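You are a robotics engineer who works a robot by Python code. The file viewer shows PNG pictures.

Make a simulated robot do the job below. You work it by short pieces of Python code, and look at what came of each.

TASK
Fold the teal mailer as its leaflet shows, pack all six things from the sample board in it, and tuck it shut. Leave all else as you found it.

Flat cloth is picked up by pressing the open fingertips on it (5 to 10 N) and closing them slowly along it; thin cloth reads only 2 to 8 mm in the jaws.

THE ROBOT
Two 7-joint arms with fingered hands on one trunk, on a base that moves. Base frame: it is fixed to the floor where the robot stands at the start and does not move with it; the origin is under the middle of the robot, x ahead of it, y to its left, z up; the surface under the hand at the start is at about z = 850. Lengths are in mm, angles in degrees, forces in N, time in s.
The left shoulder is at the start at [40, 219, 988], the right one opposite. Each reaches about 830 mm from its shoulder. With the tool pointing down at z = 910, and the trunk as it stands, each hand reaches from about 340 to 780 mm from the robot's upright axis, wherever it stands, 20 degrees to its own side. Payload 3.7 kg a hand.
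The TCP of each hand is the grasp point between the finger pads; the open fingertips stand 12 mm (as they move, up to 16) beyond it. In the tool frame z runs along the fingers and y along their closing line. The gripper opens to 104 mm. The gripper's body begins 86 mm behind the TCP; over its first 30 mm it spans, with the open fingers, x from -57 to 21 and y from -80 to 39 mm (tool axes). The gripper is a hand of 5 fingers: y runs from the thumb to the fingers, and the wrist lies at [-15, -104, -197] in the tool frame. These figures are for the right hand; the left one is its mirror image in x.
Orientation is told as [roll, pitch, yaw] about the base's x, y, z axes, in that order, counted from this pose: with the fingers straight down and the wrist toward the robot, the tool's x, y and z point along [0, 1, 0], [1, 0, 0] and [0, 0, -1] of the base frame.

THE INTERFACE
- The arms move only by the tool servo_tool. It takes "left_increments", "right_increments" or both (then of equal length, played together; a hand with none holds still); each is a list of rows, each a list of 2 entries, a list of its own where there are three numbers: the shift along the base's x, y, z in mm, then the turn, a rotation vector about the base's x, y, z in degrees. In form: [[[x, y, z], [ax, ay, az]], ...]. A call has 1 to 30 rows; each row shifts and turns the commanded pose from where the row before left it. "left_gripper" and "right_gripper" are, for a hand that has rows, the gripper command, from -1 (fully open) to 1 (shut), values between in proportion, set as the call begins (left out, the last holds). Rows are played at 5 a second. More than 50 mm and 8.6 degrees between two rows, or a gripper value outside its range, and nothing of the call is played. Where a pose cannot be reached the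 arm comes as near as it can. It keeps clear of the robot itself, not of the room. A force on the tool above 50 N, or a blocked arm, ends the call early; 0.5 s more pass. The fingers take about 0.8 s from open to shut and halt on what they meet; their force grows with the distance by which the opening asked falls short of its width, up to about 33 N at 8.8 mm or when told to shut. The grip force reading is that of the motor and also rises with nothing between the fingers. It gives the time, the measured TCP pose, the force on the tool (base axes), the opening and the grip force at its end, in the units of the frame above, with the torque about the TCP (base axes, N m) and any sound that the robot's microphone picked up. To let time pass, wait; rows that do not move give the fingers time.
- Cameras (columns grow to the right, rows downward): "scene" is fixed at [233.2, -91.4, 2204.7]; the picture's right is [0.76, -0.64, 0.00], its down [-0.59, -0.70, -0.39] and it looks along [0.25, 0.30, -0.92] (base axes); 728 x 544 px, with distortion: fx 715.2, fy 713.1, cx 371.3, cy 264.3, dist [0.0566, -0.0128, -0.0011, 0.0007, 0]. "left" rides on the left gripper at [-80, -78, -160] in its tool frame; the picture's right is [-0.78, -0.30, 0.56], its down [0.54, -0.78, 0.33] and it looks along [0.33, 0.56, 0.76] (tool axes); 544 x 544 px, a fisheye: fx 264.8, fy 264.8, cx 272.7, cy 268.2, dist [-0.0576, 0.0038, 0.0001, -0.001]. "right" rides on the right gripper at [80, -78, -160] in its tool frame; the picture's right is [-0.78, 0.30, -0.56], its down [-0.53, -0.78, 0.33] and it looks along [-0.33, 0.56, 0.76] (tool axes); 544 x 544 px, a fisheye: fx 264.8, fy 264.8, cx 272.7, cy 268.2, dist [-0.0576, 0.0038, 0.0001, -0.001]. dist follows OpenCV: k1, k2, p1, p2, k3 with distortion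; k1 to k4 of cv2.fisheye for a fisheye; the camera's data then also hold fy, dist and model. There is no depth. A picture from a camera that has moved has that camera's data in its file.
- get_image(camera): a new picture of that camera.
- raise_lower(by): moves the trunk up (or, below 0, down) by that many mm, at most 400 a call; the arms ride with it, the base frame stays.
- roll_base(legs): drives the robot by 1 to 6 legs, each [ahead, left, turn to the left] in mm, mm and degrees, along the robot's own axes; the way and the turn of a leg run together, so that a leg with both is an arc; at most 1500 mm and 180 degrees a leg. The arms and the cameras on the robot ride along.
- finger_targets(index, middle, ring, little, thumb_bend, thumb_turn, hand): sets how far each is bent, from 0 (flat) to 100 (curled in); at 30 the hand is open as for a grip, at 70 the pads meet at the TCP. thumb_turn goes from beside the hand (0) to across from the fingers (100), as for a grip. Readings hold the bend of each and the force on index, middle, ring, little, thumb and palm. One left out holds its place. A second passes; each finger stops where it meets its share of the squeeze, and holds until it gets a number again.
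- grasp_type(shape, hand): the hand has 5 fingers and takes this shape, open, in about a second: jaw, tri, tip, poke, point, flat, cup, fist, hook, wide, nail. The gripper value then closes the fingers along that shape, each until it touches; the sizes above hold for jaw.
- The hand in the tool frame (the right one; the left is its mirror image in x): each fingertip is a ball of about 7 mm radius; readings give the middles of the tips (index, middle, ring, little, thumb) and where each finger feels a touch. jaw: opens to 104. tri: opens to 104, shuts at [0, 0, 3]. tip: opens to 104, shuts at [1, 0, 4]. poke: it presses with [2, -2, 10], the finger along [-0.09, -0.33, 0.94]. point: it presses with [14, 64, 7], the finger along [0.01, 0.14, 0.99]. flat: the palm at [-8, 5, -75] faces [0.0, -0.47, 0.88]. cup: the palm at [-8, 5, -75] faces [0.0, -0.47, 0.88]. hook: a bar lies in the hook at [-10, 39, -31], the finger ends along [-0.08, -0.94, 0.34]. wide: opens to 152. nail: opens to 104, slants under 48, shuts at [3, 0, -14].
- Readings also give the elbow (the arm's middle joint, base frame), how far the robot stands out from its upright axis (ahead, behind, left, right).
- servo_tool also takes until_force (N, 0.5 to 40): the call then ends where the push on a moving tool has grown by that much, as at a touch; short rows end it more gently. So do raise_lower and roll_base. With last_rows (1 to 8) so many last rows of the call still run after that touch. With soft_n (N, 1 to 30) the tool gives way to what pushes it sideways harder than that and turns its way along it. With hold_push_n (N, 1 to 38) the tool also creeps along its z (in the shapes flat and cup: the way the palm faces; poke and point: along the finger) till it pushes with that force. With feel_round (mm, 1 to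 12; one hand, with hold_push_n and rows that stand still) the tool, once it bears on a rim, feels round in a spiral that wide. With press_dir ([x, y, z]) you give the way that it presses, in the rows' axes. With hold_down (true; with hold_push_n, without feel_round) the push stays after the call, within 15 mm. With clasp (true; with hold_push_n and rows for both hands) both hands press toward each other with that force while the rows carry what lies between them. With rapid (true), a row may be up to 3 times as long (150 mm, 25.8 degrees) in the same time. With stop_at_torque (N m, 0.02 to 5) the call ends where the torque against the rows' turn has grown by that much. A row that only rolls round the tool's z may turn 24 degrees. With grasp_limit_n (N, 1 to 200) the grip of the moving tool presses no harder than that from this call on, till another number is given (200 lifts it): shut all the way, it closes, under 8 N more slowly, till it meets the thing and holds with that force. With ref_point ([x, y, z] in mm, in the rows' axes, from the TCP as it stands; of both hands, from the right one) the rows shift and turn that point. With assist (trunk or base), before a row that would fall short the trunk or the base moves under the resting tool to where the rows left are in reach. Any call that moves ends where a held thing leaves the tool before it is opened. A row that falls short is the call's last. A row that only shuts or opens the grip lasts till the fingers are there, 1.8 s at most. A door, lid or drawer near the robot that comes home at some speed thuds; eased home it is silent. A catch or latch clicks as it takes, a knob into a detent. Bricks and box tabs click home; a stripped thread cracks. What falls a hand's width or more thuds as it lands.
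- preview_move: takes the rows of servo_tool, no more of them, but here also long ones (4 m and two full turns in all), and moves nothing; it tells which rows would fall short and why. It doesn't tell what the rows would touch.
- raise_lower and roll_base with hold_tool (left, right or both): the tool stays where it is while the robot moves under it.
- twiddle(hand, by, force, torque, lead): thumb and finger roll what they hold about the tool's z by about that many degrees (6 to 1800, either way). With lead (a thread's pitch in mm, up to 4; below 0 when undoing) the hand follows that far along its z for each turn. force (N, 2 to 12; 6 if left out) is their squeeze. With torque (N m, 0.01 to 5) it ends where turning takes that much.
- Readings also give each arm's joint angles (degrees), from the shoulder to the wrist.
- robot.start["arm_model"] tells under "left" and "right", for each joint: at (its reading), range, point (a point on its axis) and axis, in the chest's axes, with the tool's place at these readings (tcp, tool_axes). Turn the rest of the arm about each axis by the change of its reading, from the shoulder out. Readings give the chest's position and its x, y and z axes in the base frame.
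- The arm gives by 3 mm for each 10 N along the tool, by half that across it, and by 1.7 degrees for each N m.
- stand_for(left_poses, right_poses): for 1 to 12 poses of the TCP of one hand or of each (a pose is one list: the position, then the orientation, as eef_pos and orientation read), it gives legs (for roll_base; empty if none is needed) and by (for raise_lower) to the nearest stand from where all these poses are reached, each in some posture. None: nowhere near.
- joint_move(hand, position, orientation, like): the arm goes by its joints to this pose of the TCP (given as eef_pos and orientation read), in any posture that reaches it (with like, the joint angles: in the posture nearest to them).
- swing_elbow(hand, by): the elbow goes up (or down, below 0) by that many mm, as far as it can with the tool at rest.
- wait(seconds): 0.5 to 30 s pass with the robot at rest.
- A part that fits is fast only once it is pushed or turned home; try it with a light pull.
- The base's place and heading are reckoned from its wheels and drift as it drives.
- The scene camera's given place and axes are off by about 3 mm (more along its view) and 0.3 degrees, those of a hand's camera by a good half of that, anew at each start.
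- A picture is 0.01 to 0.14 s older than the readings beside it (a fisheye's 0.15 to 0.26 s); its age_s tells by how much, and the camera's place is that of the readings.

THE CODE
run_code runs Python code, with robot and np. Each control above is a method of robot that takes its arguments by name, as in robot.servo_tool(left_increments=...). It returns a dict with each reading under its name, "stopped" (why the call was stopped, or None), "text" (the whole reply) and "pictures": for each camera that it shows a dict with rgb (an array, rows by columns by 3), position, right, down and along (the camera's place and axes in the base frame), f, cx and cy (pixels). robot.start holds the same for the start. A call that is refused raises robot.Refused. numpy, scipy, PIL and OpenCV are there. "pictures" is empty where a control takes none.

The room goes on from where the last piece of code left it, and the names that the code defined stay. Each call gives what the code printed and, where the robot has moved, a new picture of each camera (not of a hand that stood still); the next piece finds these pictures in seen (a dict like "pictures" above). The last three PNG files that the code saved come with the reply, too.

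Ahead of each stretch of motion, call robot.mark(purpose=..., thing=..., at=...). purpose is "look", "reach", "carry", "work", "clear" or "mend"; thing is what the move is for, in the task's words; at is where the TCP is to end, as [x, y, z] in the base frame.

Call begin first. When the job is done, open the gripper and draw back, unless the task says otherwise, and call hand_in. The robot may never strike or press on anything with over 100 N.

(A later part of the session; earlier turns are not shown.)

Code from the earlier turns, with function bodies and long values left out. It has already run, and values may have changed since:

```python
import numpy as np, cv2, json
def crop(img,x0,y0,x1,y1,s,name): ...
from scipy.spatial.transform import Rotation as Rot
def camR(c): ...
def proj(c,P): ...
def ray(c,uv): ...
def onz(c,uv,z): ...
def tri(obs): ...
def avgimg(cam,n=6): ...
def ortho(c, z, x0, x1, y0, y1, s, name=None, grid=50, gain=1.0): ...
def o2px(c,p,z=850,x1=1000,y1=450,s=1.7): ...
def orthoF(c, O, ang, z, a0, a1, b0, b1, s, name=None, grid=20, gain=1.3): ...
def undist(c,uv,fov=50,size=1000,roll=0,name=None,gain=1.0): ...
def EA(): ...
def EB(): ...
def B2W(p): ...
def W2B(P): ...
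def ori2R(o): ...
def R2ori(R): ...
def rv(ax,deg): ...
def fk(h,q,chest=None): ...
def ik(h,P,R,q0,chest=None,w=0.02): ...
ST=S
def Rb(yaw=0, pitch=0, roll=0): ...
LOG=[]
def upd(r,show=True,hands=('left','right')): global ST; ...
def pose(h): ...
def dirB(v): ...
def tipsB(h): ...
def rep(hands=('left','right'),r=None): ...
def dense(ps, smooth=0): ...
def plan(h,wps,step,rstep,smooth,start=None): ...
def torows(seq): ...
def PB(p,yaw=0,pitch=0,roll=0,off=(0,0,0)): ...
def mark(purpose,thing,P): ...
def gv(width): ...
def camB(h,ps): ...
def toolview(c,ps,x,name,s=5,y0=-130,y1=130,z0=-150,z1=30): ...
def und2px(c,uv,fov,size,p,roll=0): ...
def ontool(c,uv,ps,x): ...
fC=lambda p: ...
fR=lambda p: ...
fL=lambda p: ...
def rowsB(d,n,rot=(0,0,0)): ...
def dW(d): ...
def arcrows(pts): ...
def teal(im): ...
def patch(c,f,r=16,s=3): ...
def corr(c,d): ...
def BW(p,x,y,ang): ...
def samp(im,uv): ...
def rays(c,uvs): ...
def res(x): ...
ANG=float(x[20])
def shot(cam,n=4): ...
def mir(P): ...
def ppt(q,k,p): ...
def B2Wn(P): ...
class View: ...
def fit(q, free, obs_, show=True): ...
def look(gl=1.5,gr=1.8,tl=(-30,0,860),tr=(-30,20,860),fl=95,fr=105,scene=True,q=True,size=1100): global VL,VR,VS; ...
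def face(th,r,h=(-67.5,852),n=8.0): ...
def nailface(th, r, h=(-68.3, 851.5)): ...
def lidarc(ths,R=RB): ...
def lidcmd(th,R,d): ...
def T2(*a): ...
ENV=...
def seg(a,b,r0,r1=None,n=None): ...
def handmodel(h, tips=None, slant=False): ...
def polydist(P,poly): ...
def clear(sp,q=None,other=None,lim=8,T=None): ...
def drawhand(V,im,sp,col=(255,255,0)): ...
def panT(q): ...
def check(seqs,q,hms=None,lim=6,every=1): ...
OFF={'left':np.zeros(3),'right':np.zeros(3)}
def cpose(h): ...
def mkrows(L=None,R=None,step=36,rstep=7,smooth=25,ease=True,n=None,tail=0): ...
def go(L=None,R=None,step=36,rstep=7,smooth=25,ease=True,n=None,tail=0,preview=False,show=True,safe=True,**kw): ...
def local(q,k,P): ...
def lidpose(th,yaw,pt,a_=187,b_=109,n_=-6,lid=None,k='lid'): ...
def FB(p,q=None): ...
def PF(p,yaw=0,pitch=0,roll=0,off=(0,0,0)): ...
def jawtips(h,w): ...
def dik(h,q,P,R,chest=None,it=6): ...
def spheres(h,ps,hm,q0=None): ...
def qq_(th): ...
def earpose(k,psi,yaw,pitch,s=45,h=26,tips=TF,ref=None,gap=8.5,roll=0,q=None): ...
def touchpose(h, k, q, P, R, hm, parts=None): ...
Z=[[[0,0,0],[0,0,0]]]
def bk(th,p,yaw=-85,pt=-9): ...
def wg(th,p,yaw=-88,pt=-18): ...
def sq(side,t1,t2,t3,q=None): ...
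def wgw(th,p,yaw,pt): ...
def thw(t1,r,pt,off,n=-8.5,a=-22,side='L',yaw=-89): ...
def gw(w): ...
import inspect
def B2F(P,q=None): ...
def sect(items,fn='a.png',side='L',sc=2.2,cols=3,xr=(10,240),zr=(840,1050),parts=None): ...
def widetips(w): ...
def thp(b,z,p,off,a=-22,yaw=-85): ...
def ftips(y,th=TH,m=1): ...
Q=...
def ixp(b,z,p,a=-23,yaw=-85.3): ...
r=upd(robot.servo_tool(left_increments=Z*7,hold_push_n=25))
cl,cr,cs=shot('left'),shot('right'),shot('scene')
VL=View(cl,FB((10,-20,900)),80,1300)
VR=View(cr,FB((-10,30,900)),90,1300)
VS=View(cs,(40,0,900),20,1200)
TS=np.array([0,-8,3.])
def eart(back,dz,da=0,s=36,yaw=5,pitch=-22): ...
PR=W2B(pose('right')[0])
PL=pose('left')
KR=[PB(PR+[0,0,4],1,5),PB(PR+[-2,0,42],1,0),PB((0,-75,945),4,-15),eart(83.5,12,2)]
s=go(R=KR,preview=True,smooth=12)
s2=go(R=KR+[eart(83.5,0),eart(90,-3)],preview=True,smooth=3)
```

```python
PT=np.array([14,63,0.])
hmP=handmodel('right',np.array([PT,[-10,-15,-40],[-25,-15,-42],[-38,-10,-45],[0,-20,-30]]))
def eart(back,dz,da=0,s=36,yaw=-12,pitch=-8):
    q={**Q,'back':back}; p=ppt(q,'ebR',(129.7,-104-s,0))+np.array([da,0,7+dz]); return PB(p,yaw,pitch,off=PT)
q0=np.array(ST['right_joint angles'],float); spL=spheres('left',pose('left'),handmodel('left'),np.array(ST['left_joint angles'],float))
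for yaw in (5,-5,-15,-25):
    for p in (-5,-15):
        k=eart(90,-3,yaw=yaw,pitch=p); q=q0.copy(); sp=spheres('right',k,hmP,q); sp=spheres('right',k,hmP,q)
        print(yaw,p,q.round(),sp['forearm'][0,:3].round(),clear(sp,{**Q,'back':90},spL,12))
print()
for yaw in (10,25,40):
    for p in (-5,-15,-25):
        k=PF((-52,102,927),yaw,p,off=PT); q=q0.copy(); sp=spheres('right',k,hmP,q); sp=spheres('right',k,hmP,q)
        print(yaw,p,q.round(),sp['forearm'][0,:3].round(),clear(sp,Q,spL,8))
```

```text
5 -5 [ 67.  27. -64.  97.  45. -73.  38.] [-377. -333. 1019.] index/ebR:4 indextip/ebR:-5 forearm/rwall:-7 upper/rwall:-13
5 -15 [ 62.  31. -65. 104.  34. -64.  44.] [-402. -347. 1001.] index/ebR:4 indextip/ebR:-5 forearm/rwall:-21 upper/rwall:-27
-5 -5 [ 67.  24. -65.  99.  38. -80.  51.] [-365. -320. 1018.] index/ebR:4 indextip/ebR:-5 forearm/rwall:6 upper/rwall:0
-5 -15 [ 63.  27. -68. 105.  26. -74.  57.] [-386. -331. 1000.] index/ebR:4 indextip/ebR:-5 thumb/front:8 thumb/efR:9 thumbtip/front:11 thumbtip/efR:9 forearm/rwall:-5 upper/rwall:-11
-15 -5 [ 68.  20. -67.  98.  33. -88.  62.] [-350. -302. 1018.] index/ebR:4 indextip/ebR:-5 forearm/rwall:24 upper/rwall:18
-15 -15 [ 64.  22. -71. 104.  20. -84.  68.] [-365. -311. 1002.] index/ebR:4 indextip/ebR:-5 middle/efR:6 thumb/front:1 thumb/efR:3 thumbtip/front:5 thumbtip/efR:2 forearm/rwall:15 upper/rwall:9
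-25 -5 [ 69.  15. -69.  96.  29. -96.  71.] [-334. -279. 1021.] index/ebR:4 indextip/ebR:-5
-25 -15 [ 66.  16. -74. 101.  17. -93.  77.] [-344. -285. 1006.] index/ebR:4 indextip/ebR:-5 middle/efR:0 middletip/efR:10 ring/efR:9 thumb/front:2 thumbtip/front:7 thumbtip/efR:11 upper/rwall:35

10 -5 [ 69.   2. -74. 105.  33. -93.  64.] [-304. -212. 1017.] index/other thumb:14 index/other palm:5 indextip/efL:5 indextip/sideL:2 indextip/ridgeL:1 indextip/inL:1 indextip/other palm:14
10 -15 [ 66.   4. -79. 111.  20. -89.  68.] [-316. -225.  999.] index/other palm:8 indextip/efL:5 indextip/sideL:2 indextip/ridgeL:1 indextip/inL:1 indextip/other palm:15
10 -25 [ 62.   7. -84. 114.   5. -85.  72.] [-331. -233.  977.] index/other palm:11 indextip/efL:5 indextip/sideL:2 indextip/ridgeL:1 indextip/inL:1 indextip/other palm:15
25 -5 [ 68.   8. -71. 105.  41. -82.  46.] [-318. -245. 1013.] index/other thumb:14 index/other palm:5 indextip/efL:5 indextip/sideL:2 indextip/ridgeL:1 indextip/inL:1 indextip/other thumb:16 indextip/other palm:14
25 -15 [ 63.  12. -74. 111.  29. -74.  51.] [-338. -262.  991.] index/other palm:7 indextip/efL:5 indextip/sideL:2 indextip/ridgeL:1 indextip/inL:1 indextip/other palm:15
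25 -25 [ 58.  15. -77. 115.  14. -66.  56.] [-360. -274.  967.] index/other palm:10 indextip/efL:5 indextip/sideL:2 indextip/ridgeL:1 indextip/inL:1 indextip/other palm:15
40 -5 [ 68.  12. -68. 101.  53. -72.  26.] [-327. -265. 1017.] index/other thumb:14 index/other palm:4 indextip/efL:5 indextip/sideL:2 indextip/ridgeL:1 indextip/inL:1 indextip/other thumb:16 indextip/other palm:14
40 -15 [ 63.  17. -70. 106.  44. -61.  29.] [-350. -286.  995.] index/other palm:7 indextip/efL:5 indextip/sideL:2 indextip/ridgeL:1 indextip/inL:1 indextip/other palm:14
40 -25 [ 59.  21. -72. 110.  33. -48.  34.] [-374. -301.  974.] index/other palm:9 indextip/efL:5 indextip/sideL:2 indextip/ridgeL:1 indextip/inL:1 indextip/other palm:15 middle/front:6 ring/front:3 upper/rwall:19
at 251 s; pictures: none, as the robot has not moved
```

```python
AM=robot.start['arm_model']
def nullscan(h,P,R,q0,chest=None,n=14,st=6):
    q=dik(h,q0,P,R,chest,it=40); out=[q]
    for sg in (1,-1):
        qq=q.copy(); prev=None
        for i in range(n):
            p,r,pts,ax=fk(h,qq,chest); J=np.vstack([np.cross(ax,p-pts).T,ax.T*300]); v=np.linalg.svd(J)[2][-1]
            if prev is None: v=v*np.sign(v[2])*sg
            else: v=v*np.sign(v@prev)
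            prev=v; qq=dik(h,qq+v*st*1.6,P,R,chest,it=6); out.append(qq)
    res=[]
    lo,hi=np.array(AM[h]['range']).T
    for qq in out:
        p,r,pts,_=fk(h,qq,chest)
        if np.linalg.norm(p-P)<2 and Rot.from_matrix(r@R.T).magnitude()<0.02: res.append((qq,W2B(pts),min((qq-lo).min(),(hi-qq).min())))
    return res
KP=[((-25,-265,865),-10),((-22,-205,900),-25),((-22,-140,935),-48),((-22,-95,930),-45),((-20,-80,898),5),((-18,-100,865),2)]
ch0=np.array(ST['chest position'])
for shift in (0,150):
  ch=ch0+shift*EB()
  for da,db,dy,hy in [(0,110,-5,75),(10,110,-25,75),(20,110,-40,75),(40,60,-60,85),(60,20,-90,85)]:
    q={**Q,'da':da,'db':db,'dyaw':dy}; qj=np.array(ST['right_joint angles'],float); line=f'shift {shift} box {da,db,dy} hy {hy}: '
    for p,pt in KP:
        P,R=PB(FB(p,q),hy+dy,pt); qj=dik('right',qj,P,R,ch,it=40); rs=nullscan('right',P,R,qj,ch)
        rs=[r for r in rs if r[2]>3 and r[1][3,2]>930]
        if not rs: line+=' [--]'; continue
        nat=W2B(fk('right',qj,ch)[2]); best=max(rs,key=lambda r:r[1][3,1])
        line+=f' [e{nat[3,1]:.0f}/{best[1][3,1]:.0f} w{best[1][5,1]:.0f}]'
    print(line)
```

```text
shift 0 box (0, 110, -5) hy 75:  [e-343/-234 w-286] [e-344/-224 w-265] [e-328/-271 w-236] [e-312/-244 w-188] [e-201/-148 w-55] [e-223/-162 w-85]
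shift 0 box (10, 110, -25) hy 75:  [e-389/-334 w-234] [e-375/-342 w-212] [e-341/-330 w-183] [e-327/-303 w-140] [e-127/-150 w-30] [e-161/-176 w-57]
shift 0 box (20, 110, -40) hy 75:  [e-384/-350 w-168] [e-364/-340 w-147] [e-318/-335 w-120] [e-288/-306 w-83] [e-224/-91 w-1] [e-251/-153 w-23]
shift 0 box (40, 60, -60) hy 85:  [e-373/-316 w-122] [e-356/-314 w-112] [e-315/-315 w-96] [e-293/-273 w-72] [e-240/-103 w-13] [e-265/-164 w-29]
shift 0 box (60, 20, -90) hy 85:  [e-242/-101 w42] [e-247/-105 w43] [e-246/-121 w46] [e-239/-117 w46] [e-198/-97 w33] [e-216/-111 w31]
shift 150 box (0, 110, -5) hy 75:  [e-177/-143 w-286] [e-196/-132 w-265] [e-196/-86 w-236] [e-195/-63 w-188] [e-136/-61 w-55] [e-148/-69 w-85]
shift 150 box (10, 110, -25) hy 75:  [e-266/-196 w-234] [e-259/-207 w-212] [e-233/-205 w-183] [e-224/-186 w-140] [e-151/-100 w-30] [e-172/-114 w-57]
shift 150 box (20, 110, -40) hy 75:  [e-275/-223 w-168] [e-268/-219 w-147] [e-249/-221 w-119] [e-225/-203 w-83] [e-136/54 w-0] [e-153/-122 w-23]
shift 150 box (40, 60, -60) hy 85:  [e-277/-224 w-122] [e-269/-234 w-112] [e-236/-224 w-96] [e-221/-204 w-72] [e-182/-48 w-13] [e-202/-124 w-29]
shift 150 box (60, 20, -90) hy 85:  [e-222/-163 w42] [e-218/-154 w43] [e-203/-138 w46] [e-190/-119 w46] [e-152/-27 w33] [e-169/-97 w31]
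at 251 s; pictures: none, as the robot has not moved
```

```python
cs=shot('scene')
V=View(cs,(-250,200,400),34,1200); V.img('a.png',None,gain=1.5)
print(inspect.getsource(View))
print(W2B([0,0,0]))
print(robot.start['text'][:1500] if 'text' in robot.start else robot.start.keys())
```

```text
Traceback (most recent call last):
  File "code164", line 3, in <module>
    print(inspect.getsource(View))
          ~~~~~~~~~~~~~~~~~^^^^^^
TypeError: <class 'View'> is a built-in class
at 251 s; pictures: a.png
```

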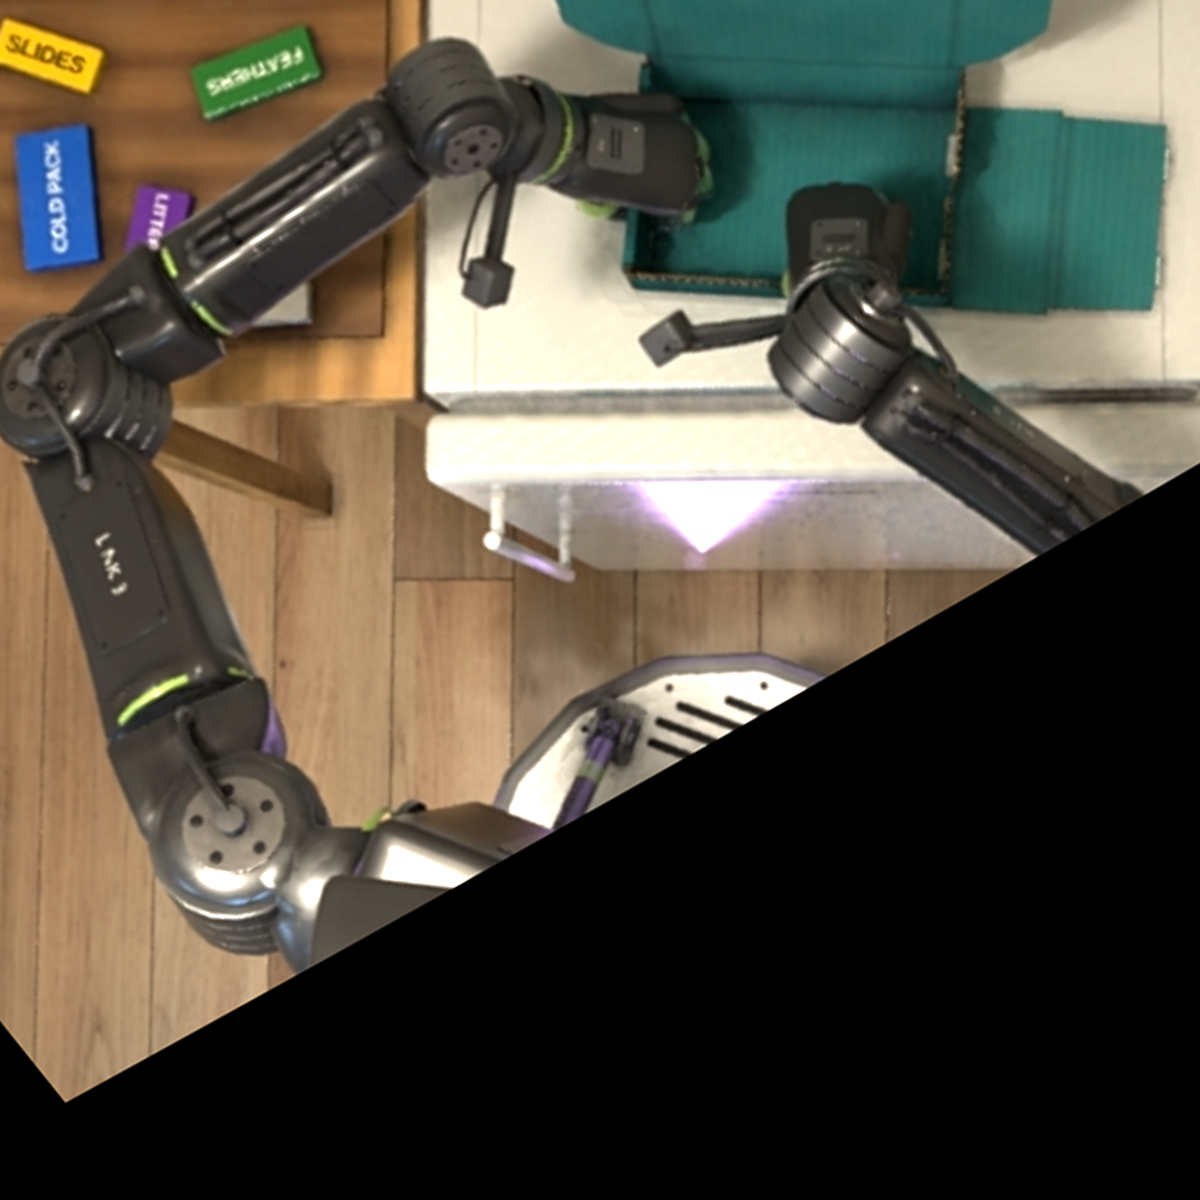

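```python
OFF['right']=np.array([0,0,-0.46*9.5]); OFF['left']=np.array([0,0,-0.36*26])
PR=W2B(pose('right')[0]); PL=pose('left')
KR=[PB(PR+[0,0,3],1,5),PB(PR+[-2,0,42],1,2),PB((-42,-88,952),-8,-6)]
KL=[(PL[0]+np.array([0,0,3.0]),PL[1])]
rows,seqs=mkrows(R=KR,smooth=12)
check(seqs,Q,hms={'right':handmodel('right',jawtips('right',24))},lim=3)
n=len(rows['right_increments']); dz=3.0-OFF['left'][2]
rr=[[[0,0,2.0],[0,0,0]]]+rows['right_increments']; rr[-1]=[list(np.array(rr[-1][0])-[0,0,2.0]),rr[-1][1]]
rl=[[[0,0,dz/2],[0,0,0]]]*2+Z*(n-1)
print(robot.preview_move(left_increments=rl,right_increments=rr)['text'].split('\n')[0],n)
mark('clear','teal mailer: front wall',KR[-1])
upd(robot.servo_tool(left_increments=rl,right_increments=rr,right_gripper=gv(24))); OFF['left']=np.zeros(3); OFF['right']=np.zeros(3)
look(tl=(-10,0,890),tr=(-10,0,890),fl=90,fr=90,scene=False)
```

```text
every row is in reach 5
t 252.4 stopped: None
   | left_touch: [[-6.6, 1.0, 5.5], [11.0, -0.5, 3.8], [26.9, 1.2, -0.9], [43.8, 0.7, -11.7], [-0.2, -9.5, 0.6]]
   | left joints allow a turn about the tool's z of: [140.0, -190.0]
   | right joints allow a turn about the tool's z of: [130.0, -140.0]
   | the right forearm leant on something, up to 11 N
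  left tcpB [ -8.6  98.9 863.9] rpyB [ -0.5   1.9 -89.5] F [-0.6  0.2  8.3] w 5.4 ff [24.2, 7.6, 1.1, 2.3, 28.7, 0.1] elbowB [-167.8  434.7 1045.9]
  right tcpB [-42.1 -90.6 948.6] rpyB [-0.1 -5.3 -7.9] F [-0.1  0.5 -0.3] w 25.3 ff [0.0, 0.0, 0.1, 0.0, 0.1, 0.0] elbowB [-339.3 -301.8 1031.5]
at 252 s; pictures: scene, right, a.png, b.png
```

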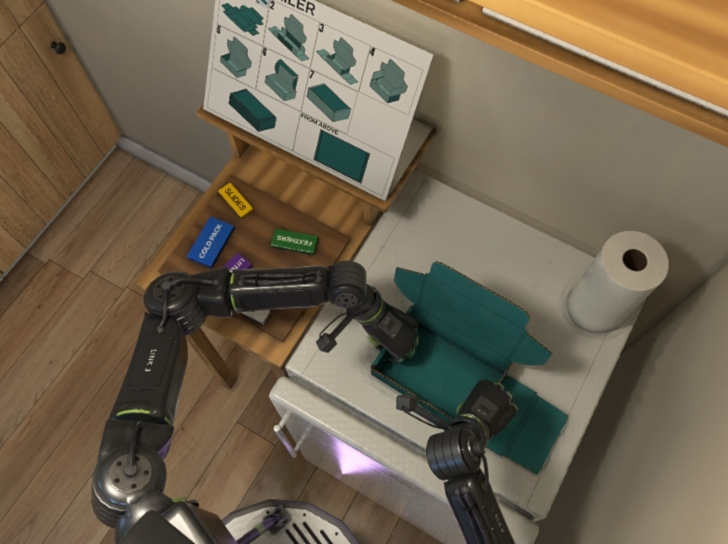

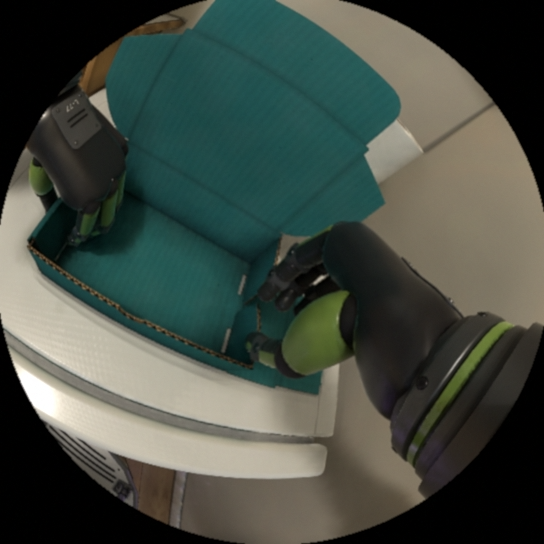

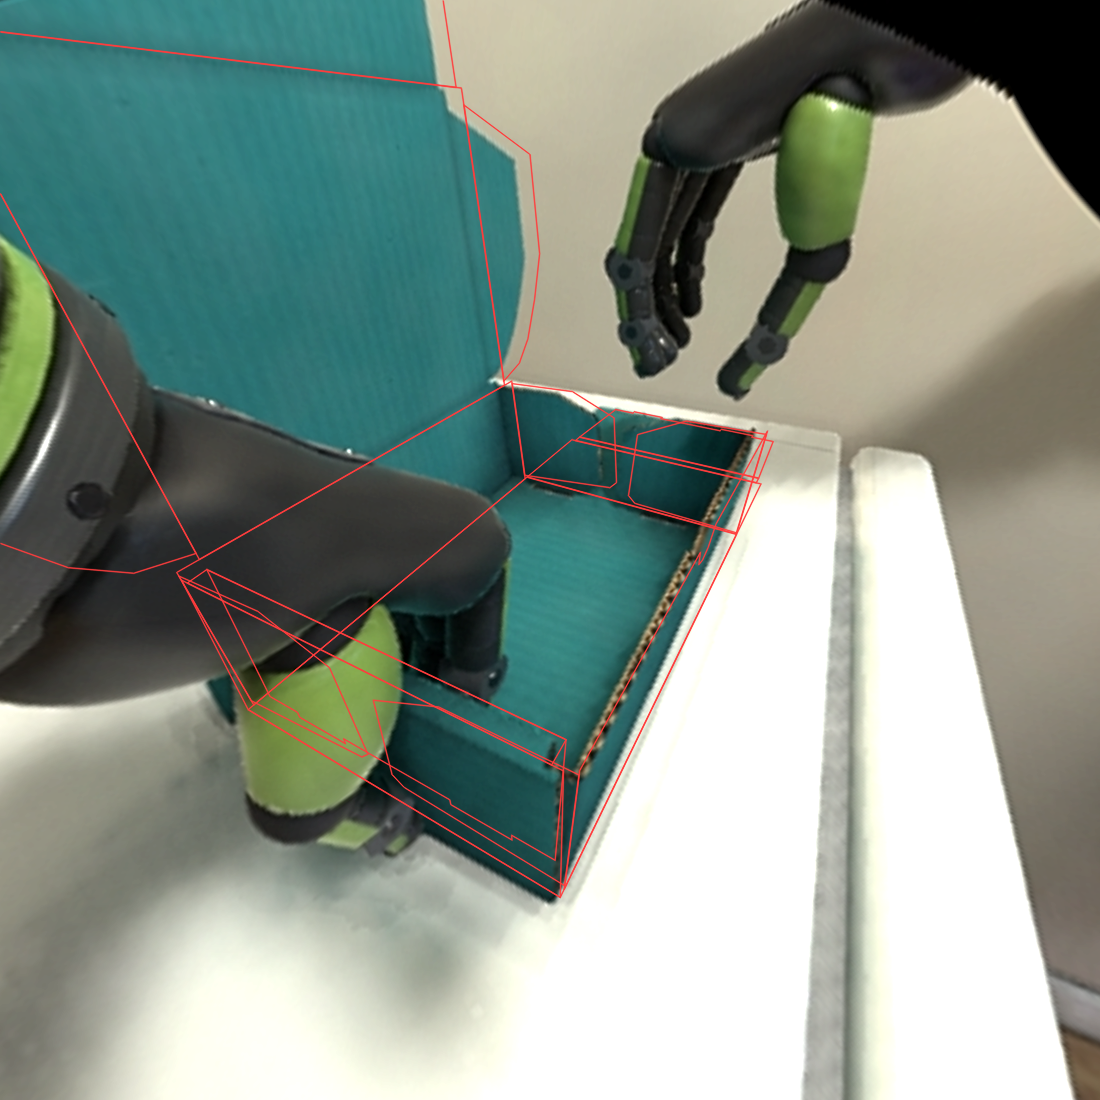

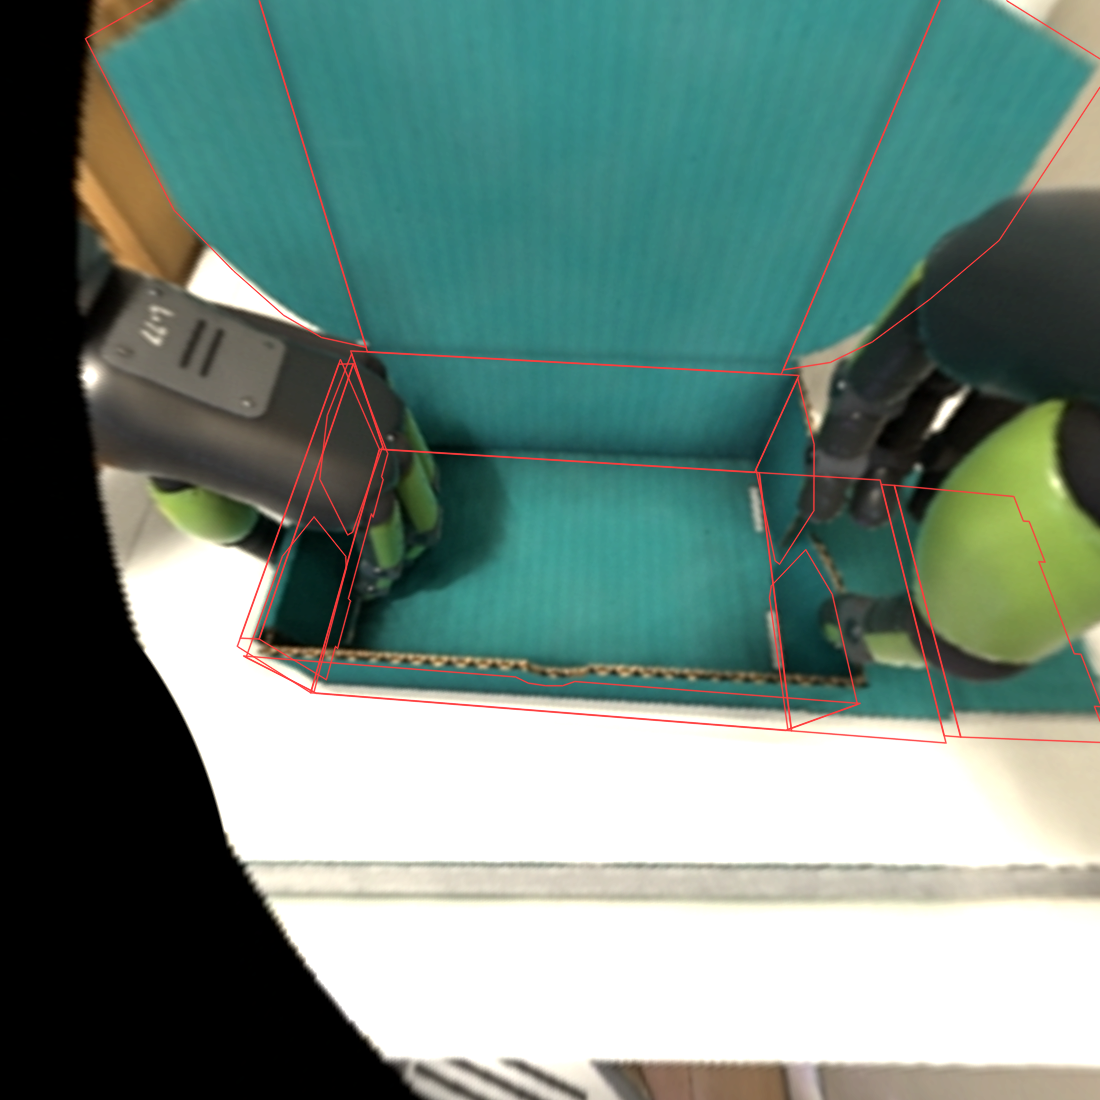

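```python
mark('mend','right arm off the wall',(pose('right')[0]+np.array(dW((0,22,0))),None))
upd(robot.servo_tool(left_increments=rowsB((0,0,5.5),1),right_increments=rowsB((0,22,0),1)))
d=118; hd=np.radians(ANG-ST['robot x, y, heading'][2])
P_before=pose('left')[0].copy()
mark('carry','teal mailer',(pose('left')[0]+d*EB(),None))
r=upd(robot.roll_base(legs=[[float(-np.sin(hd)*d),float(np.cos(hd)*d),0]]))
print(ST['robot x, y, heading'],dirB(pose('left')[0]-P_before))
Q['db']+=118; Q['dyaw']+=2; Q['da']+=4
look(tl=(-10,120,890),tr=(-10,120,890),fl=90,fr=90,scene=True)
```

```text
t 253.2 stopped: None
   | left_touch: [[-5.7, 0.8, 3.9], [11.5, -0.7, 3.3], [27.2, -0.3, -1.8], [42.9, -0.4, -12.0], [-0.5, -8.6, 0.8]]
   | left joints allow a turn about the tool's z of: [140.0, -190.0]
   | right joints allow a turn about the tool's z of: [120.0, -140.0]
   | the right forearm leant on something, up to 13 N
  left tcpB [-11.4  99.5 864.8] rpyB [ -0.6   2.3 -89.6] F [0.1 0.5 0. ] w 4.8 ff [20.2, 8.0, 0.6, 0.8, 27.0, 0.0] elbowB [-167.7  432.8 1040.6]
  right tcpB [-42.2 -70.6 947.8] rpyB [-0.2 -5.4 -8.1] F [-0.2  0.3  0.1] w 25.3 ff [0.0, 0.0, 0.0, 0.0, 0.1, 0.1] elbowB [-331.1 -288.1 1028.6]
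t 255.0 stopped: None
   | left_touch: [[-5.9, 0.9, 3.9], [10.8, -0.2, 3.0], [27.1, -0.7, -0.5], [42.9, -0.7, -12.0], [0.6, -9.1, 2.0]]
  left tcpB [-11.7 218.2 863.5] rpyB [ -0.5   2.2 -89.6] F [0.3 0.1 0.4] w 4.2 ff [18.8, 7.6, 0.6, 1.3, 27.6, 0.0] elbowB [-167.8  550.4 1040.8]
  right tcpB [-44.8  48.5 947.6] rpyB [-0.3 -5.4 -8.1] F [-0.5 -0.6 -0.2] w 25.3 ff [0.0, 0.1, 0.0, 0.0, 0.0, 0.0] elbowB [-331.8 -170.5 1028.7]
[-42.4, 111.3, 0.0] [ -0.3 118.7  -1.3]
at 255 s; pictures: scene, right, left, a.png, b.png, c.png
```

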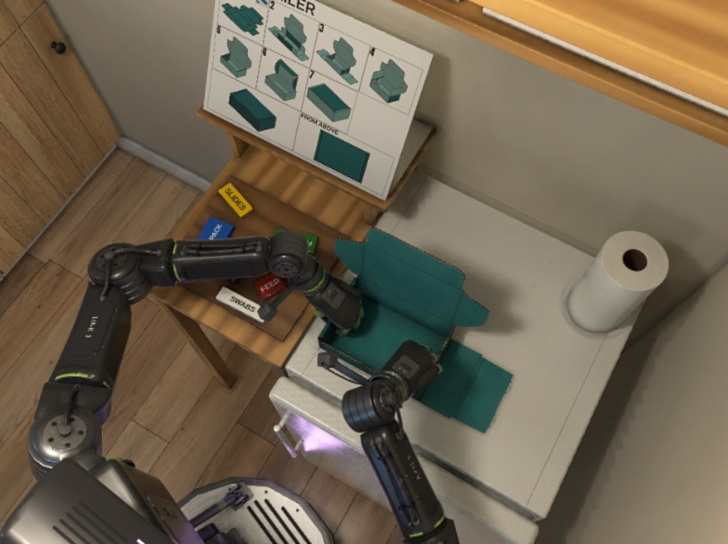

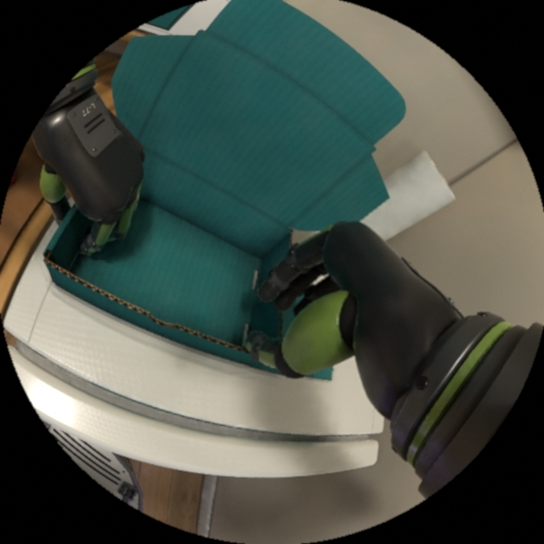

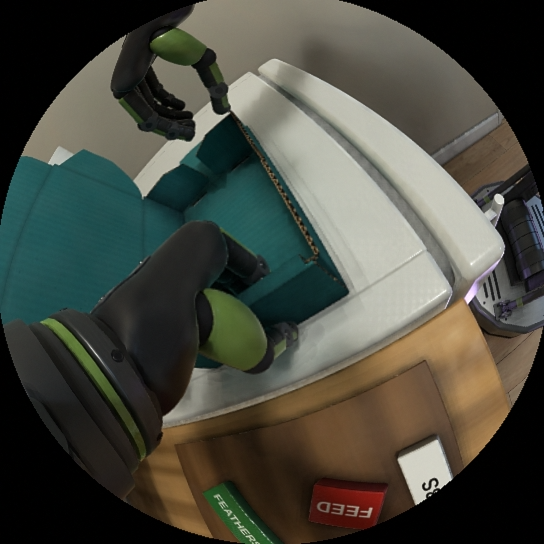

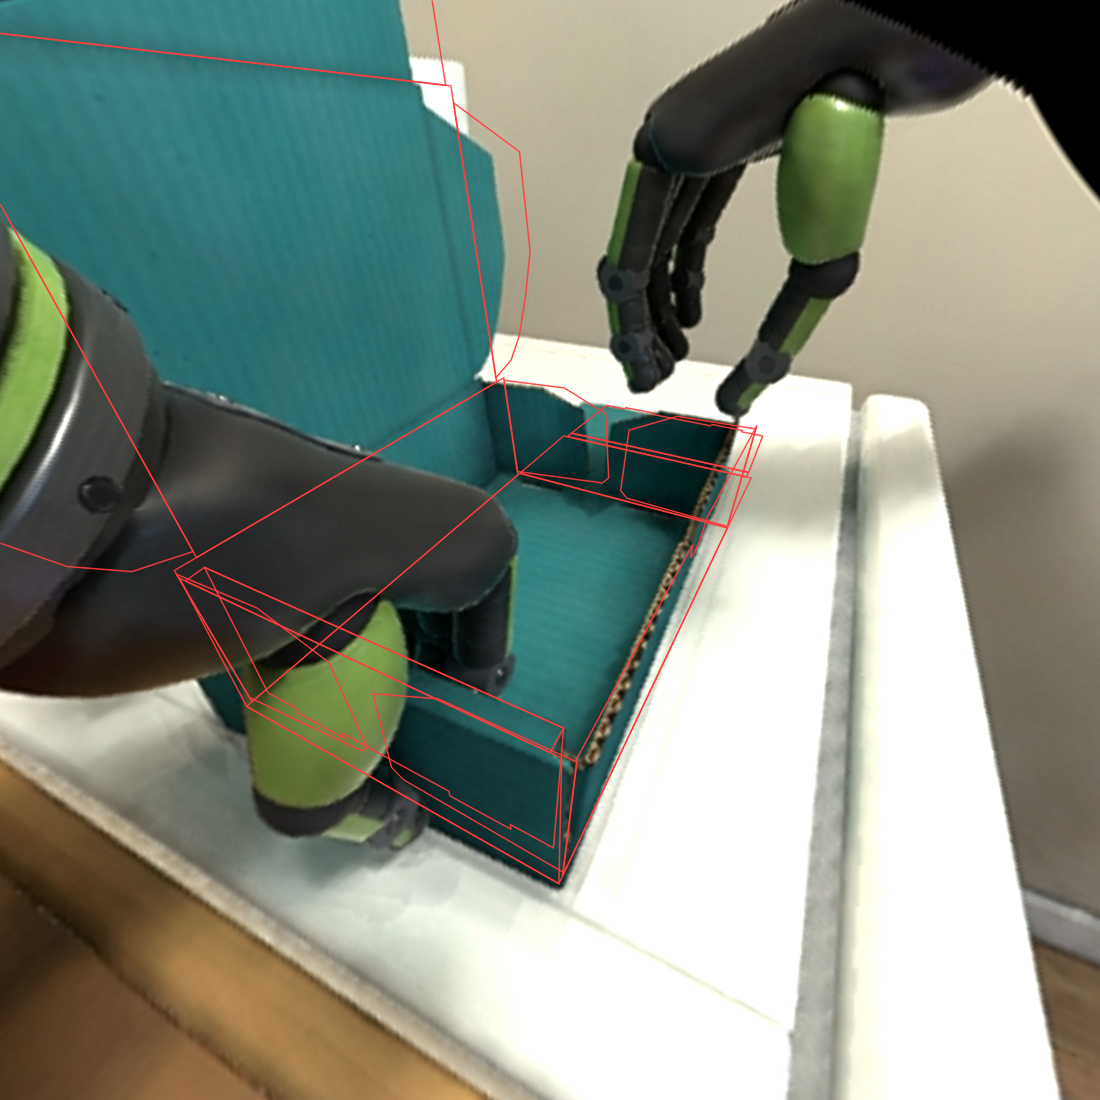

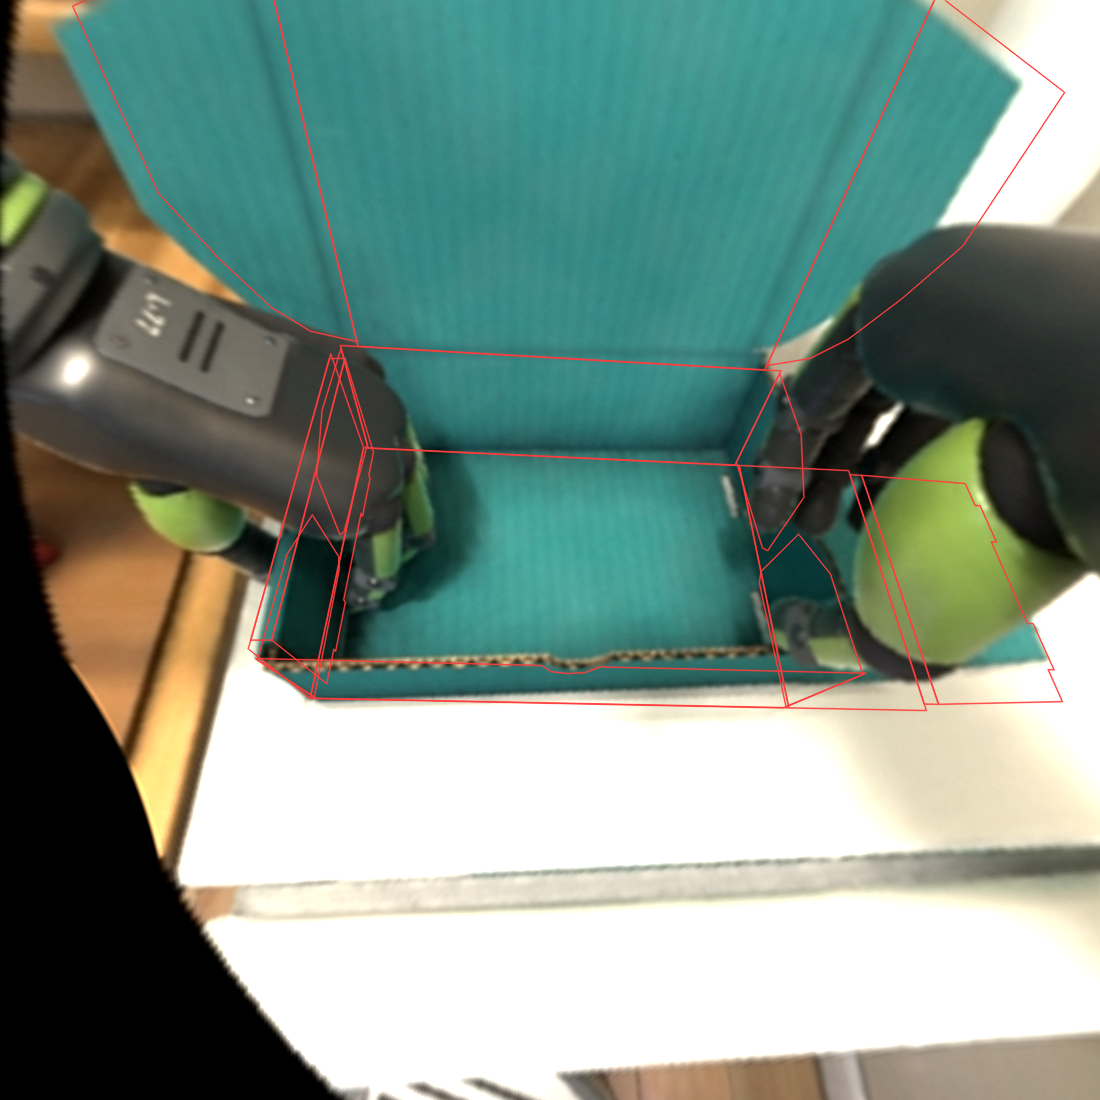

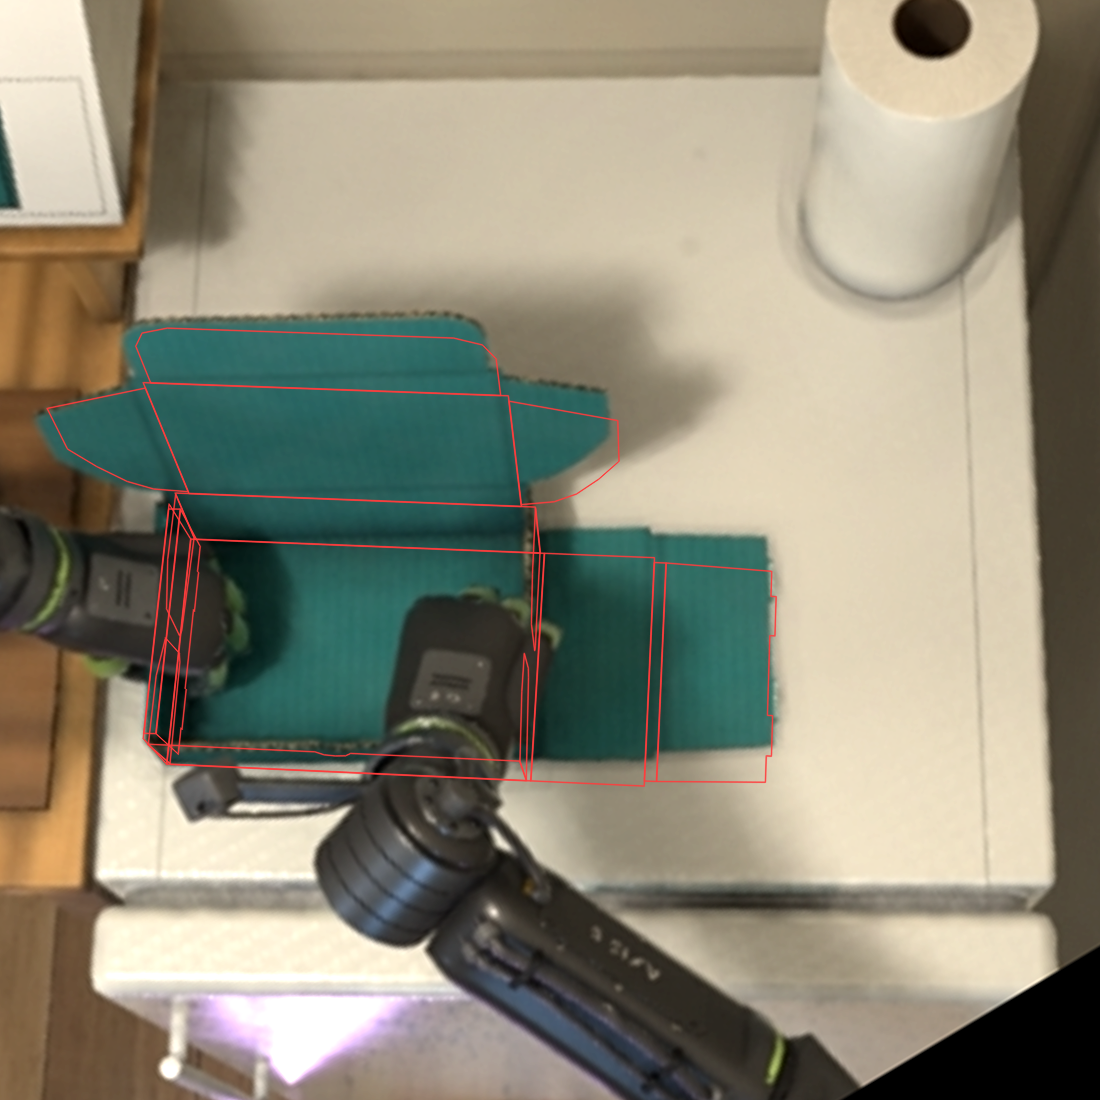

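```python
ENV['rwall']=((-1500,-500,0),(500,-358,2500))
ob=[(VR,(262,667),'front',(-133.3,104)),(VR,(547,657),'front',(-133.3,10)),(VR,(612,655),'front',(-133.3,-10)),(VR,(724,451),'floor',(67.5,-103,1.5)),(VR,(767,352),'back',(133.5,-104)),(VR,(1020,85),'wingR',(243.5,-152.5)),(VR,(57,33),'wingL',(243.5,152.5)),(VR,(313,700),'floor',(-70.5,107,-1.5)),
(VL,(560,889),'floor',(-70.5,108,-1.5)),(VL,(590,762),'front',(-133.3,104)),(VL,(737,424),'front',(-133.3,-104)),(VL,(481,380),'back',(133.5,-104)),(VL,(491,155),'wingR',(243.5,-152.5))]
os_=[(VS,(766,537),'inR',(63.5,-241.5)),(VS,(770,746),'inR',(-63.5,-241.5)),(VS,(650,527),'sideR',(69,-172)),(VS,(37,413),'wingL',(243.5,152.5)),(VS,(606,391),'wingR',(243.5,-152.5))]
Q=fit(Q,['da','db','dyaw','roll','dz','front','back','lid','sideR','wingL','wingR'],ob+os_)
VL.img('a.png',Q,gain=1.5); VR.img('b.png',Q,gain=1.8); VS.img('c.png',Q,gain=1.4)
```

```text
{'da': np.float64(9.4), 'db': np.float64(114.5), 'dyaw': np.float64(0.5), 'roll': np.float64(-0.4), 'dz': np.float64(-2.7), 'front': np.float64(84.5), 'back': np.float64(82.5), 'lid': np.float64(3.3), 'sideR': np.float64(4.0), 'wingL': np.float64(4.2), 'wingR': np.float64(-4.0)} res [ 1.4  0.6  0.2  1.1 -3.2 -0.3 -0.5 -0.5 -1.7  0.1  1.  -1.7  0.8 -1.3  1.8  1.4 -0.9 -0.8 -1.5  0.3  0.5 -0.4 -0.1  0.2 -0.   0.  -0.1 -0.5 -0.1 -0.  -1.3
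  0.6 -0.6  1.  -0.6  1.3]
at 255 s; pictures: a.png, b.png, c.png
```

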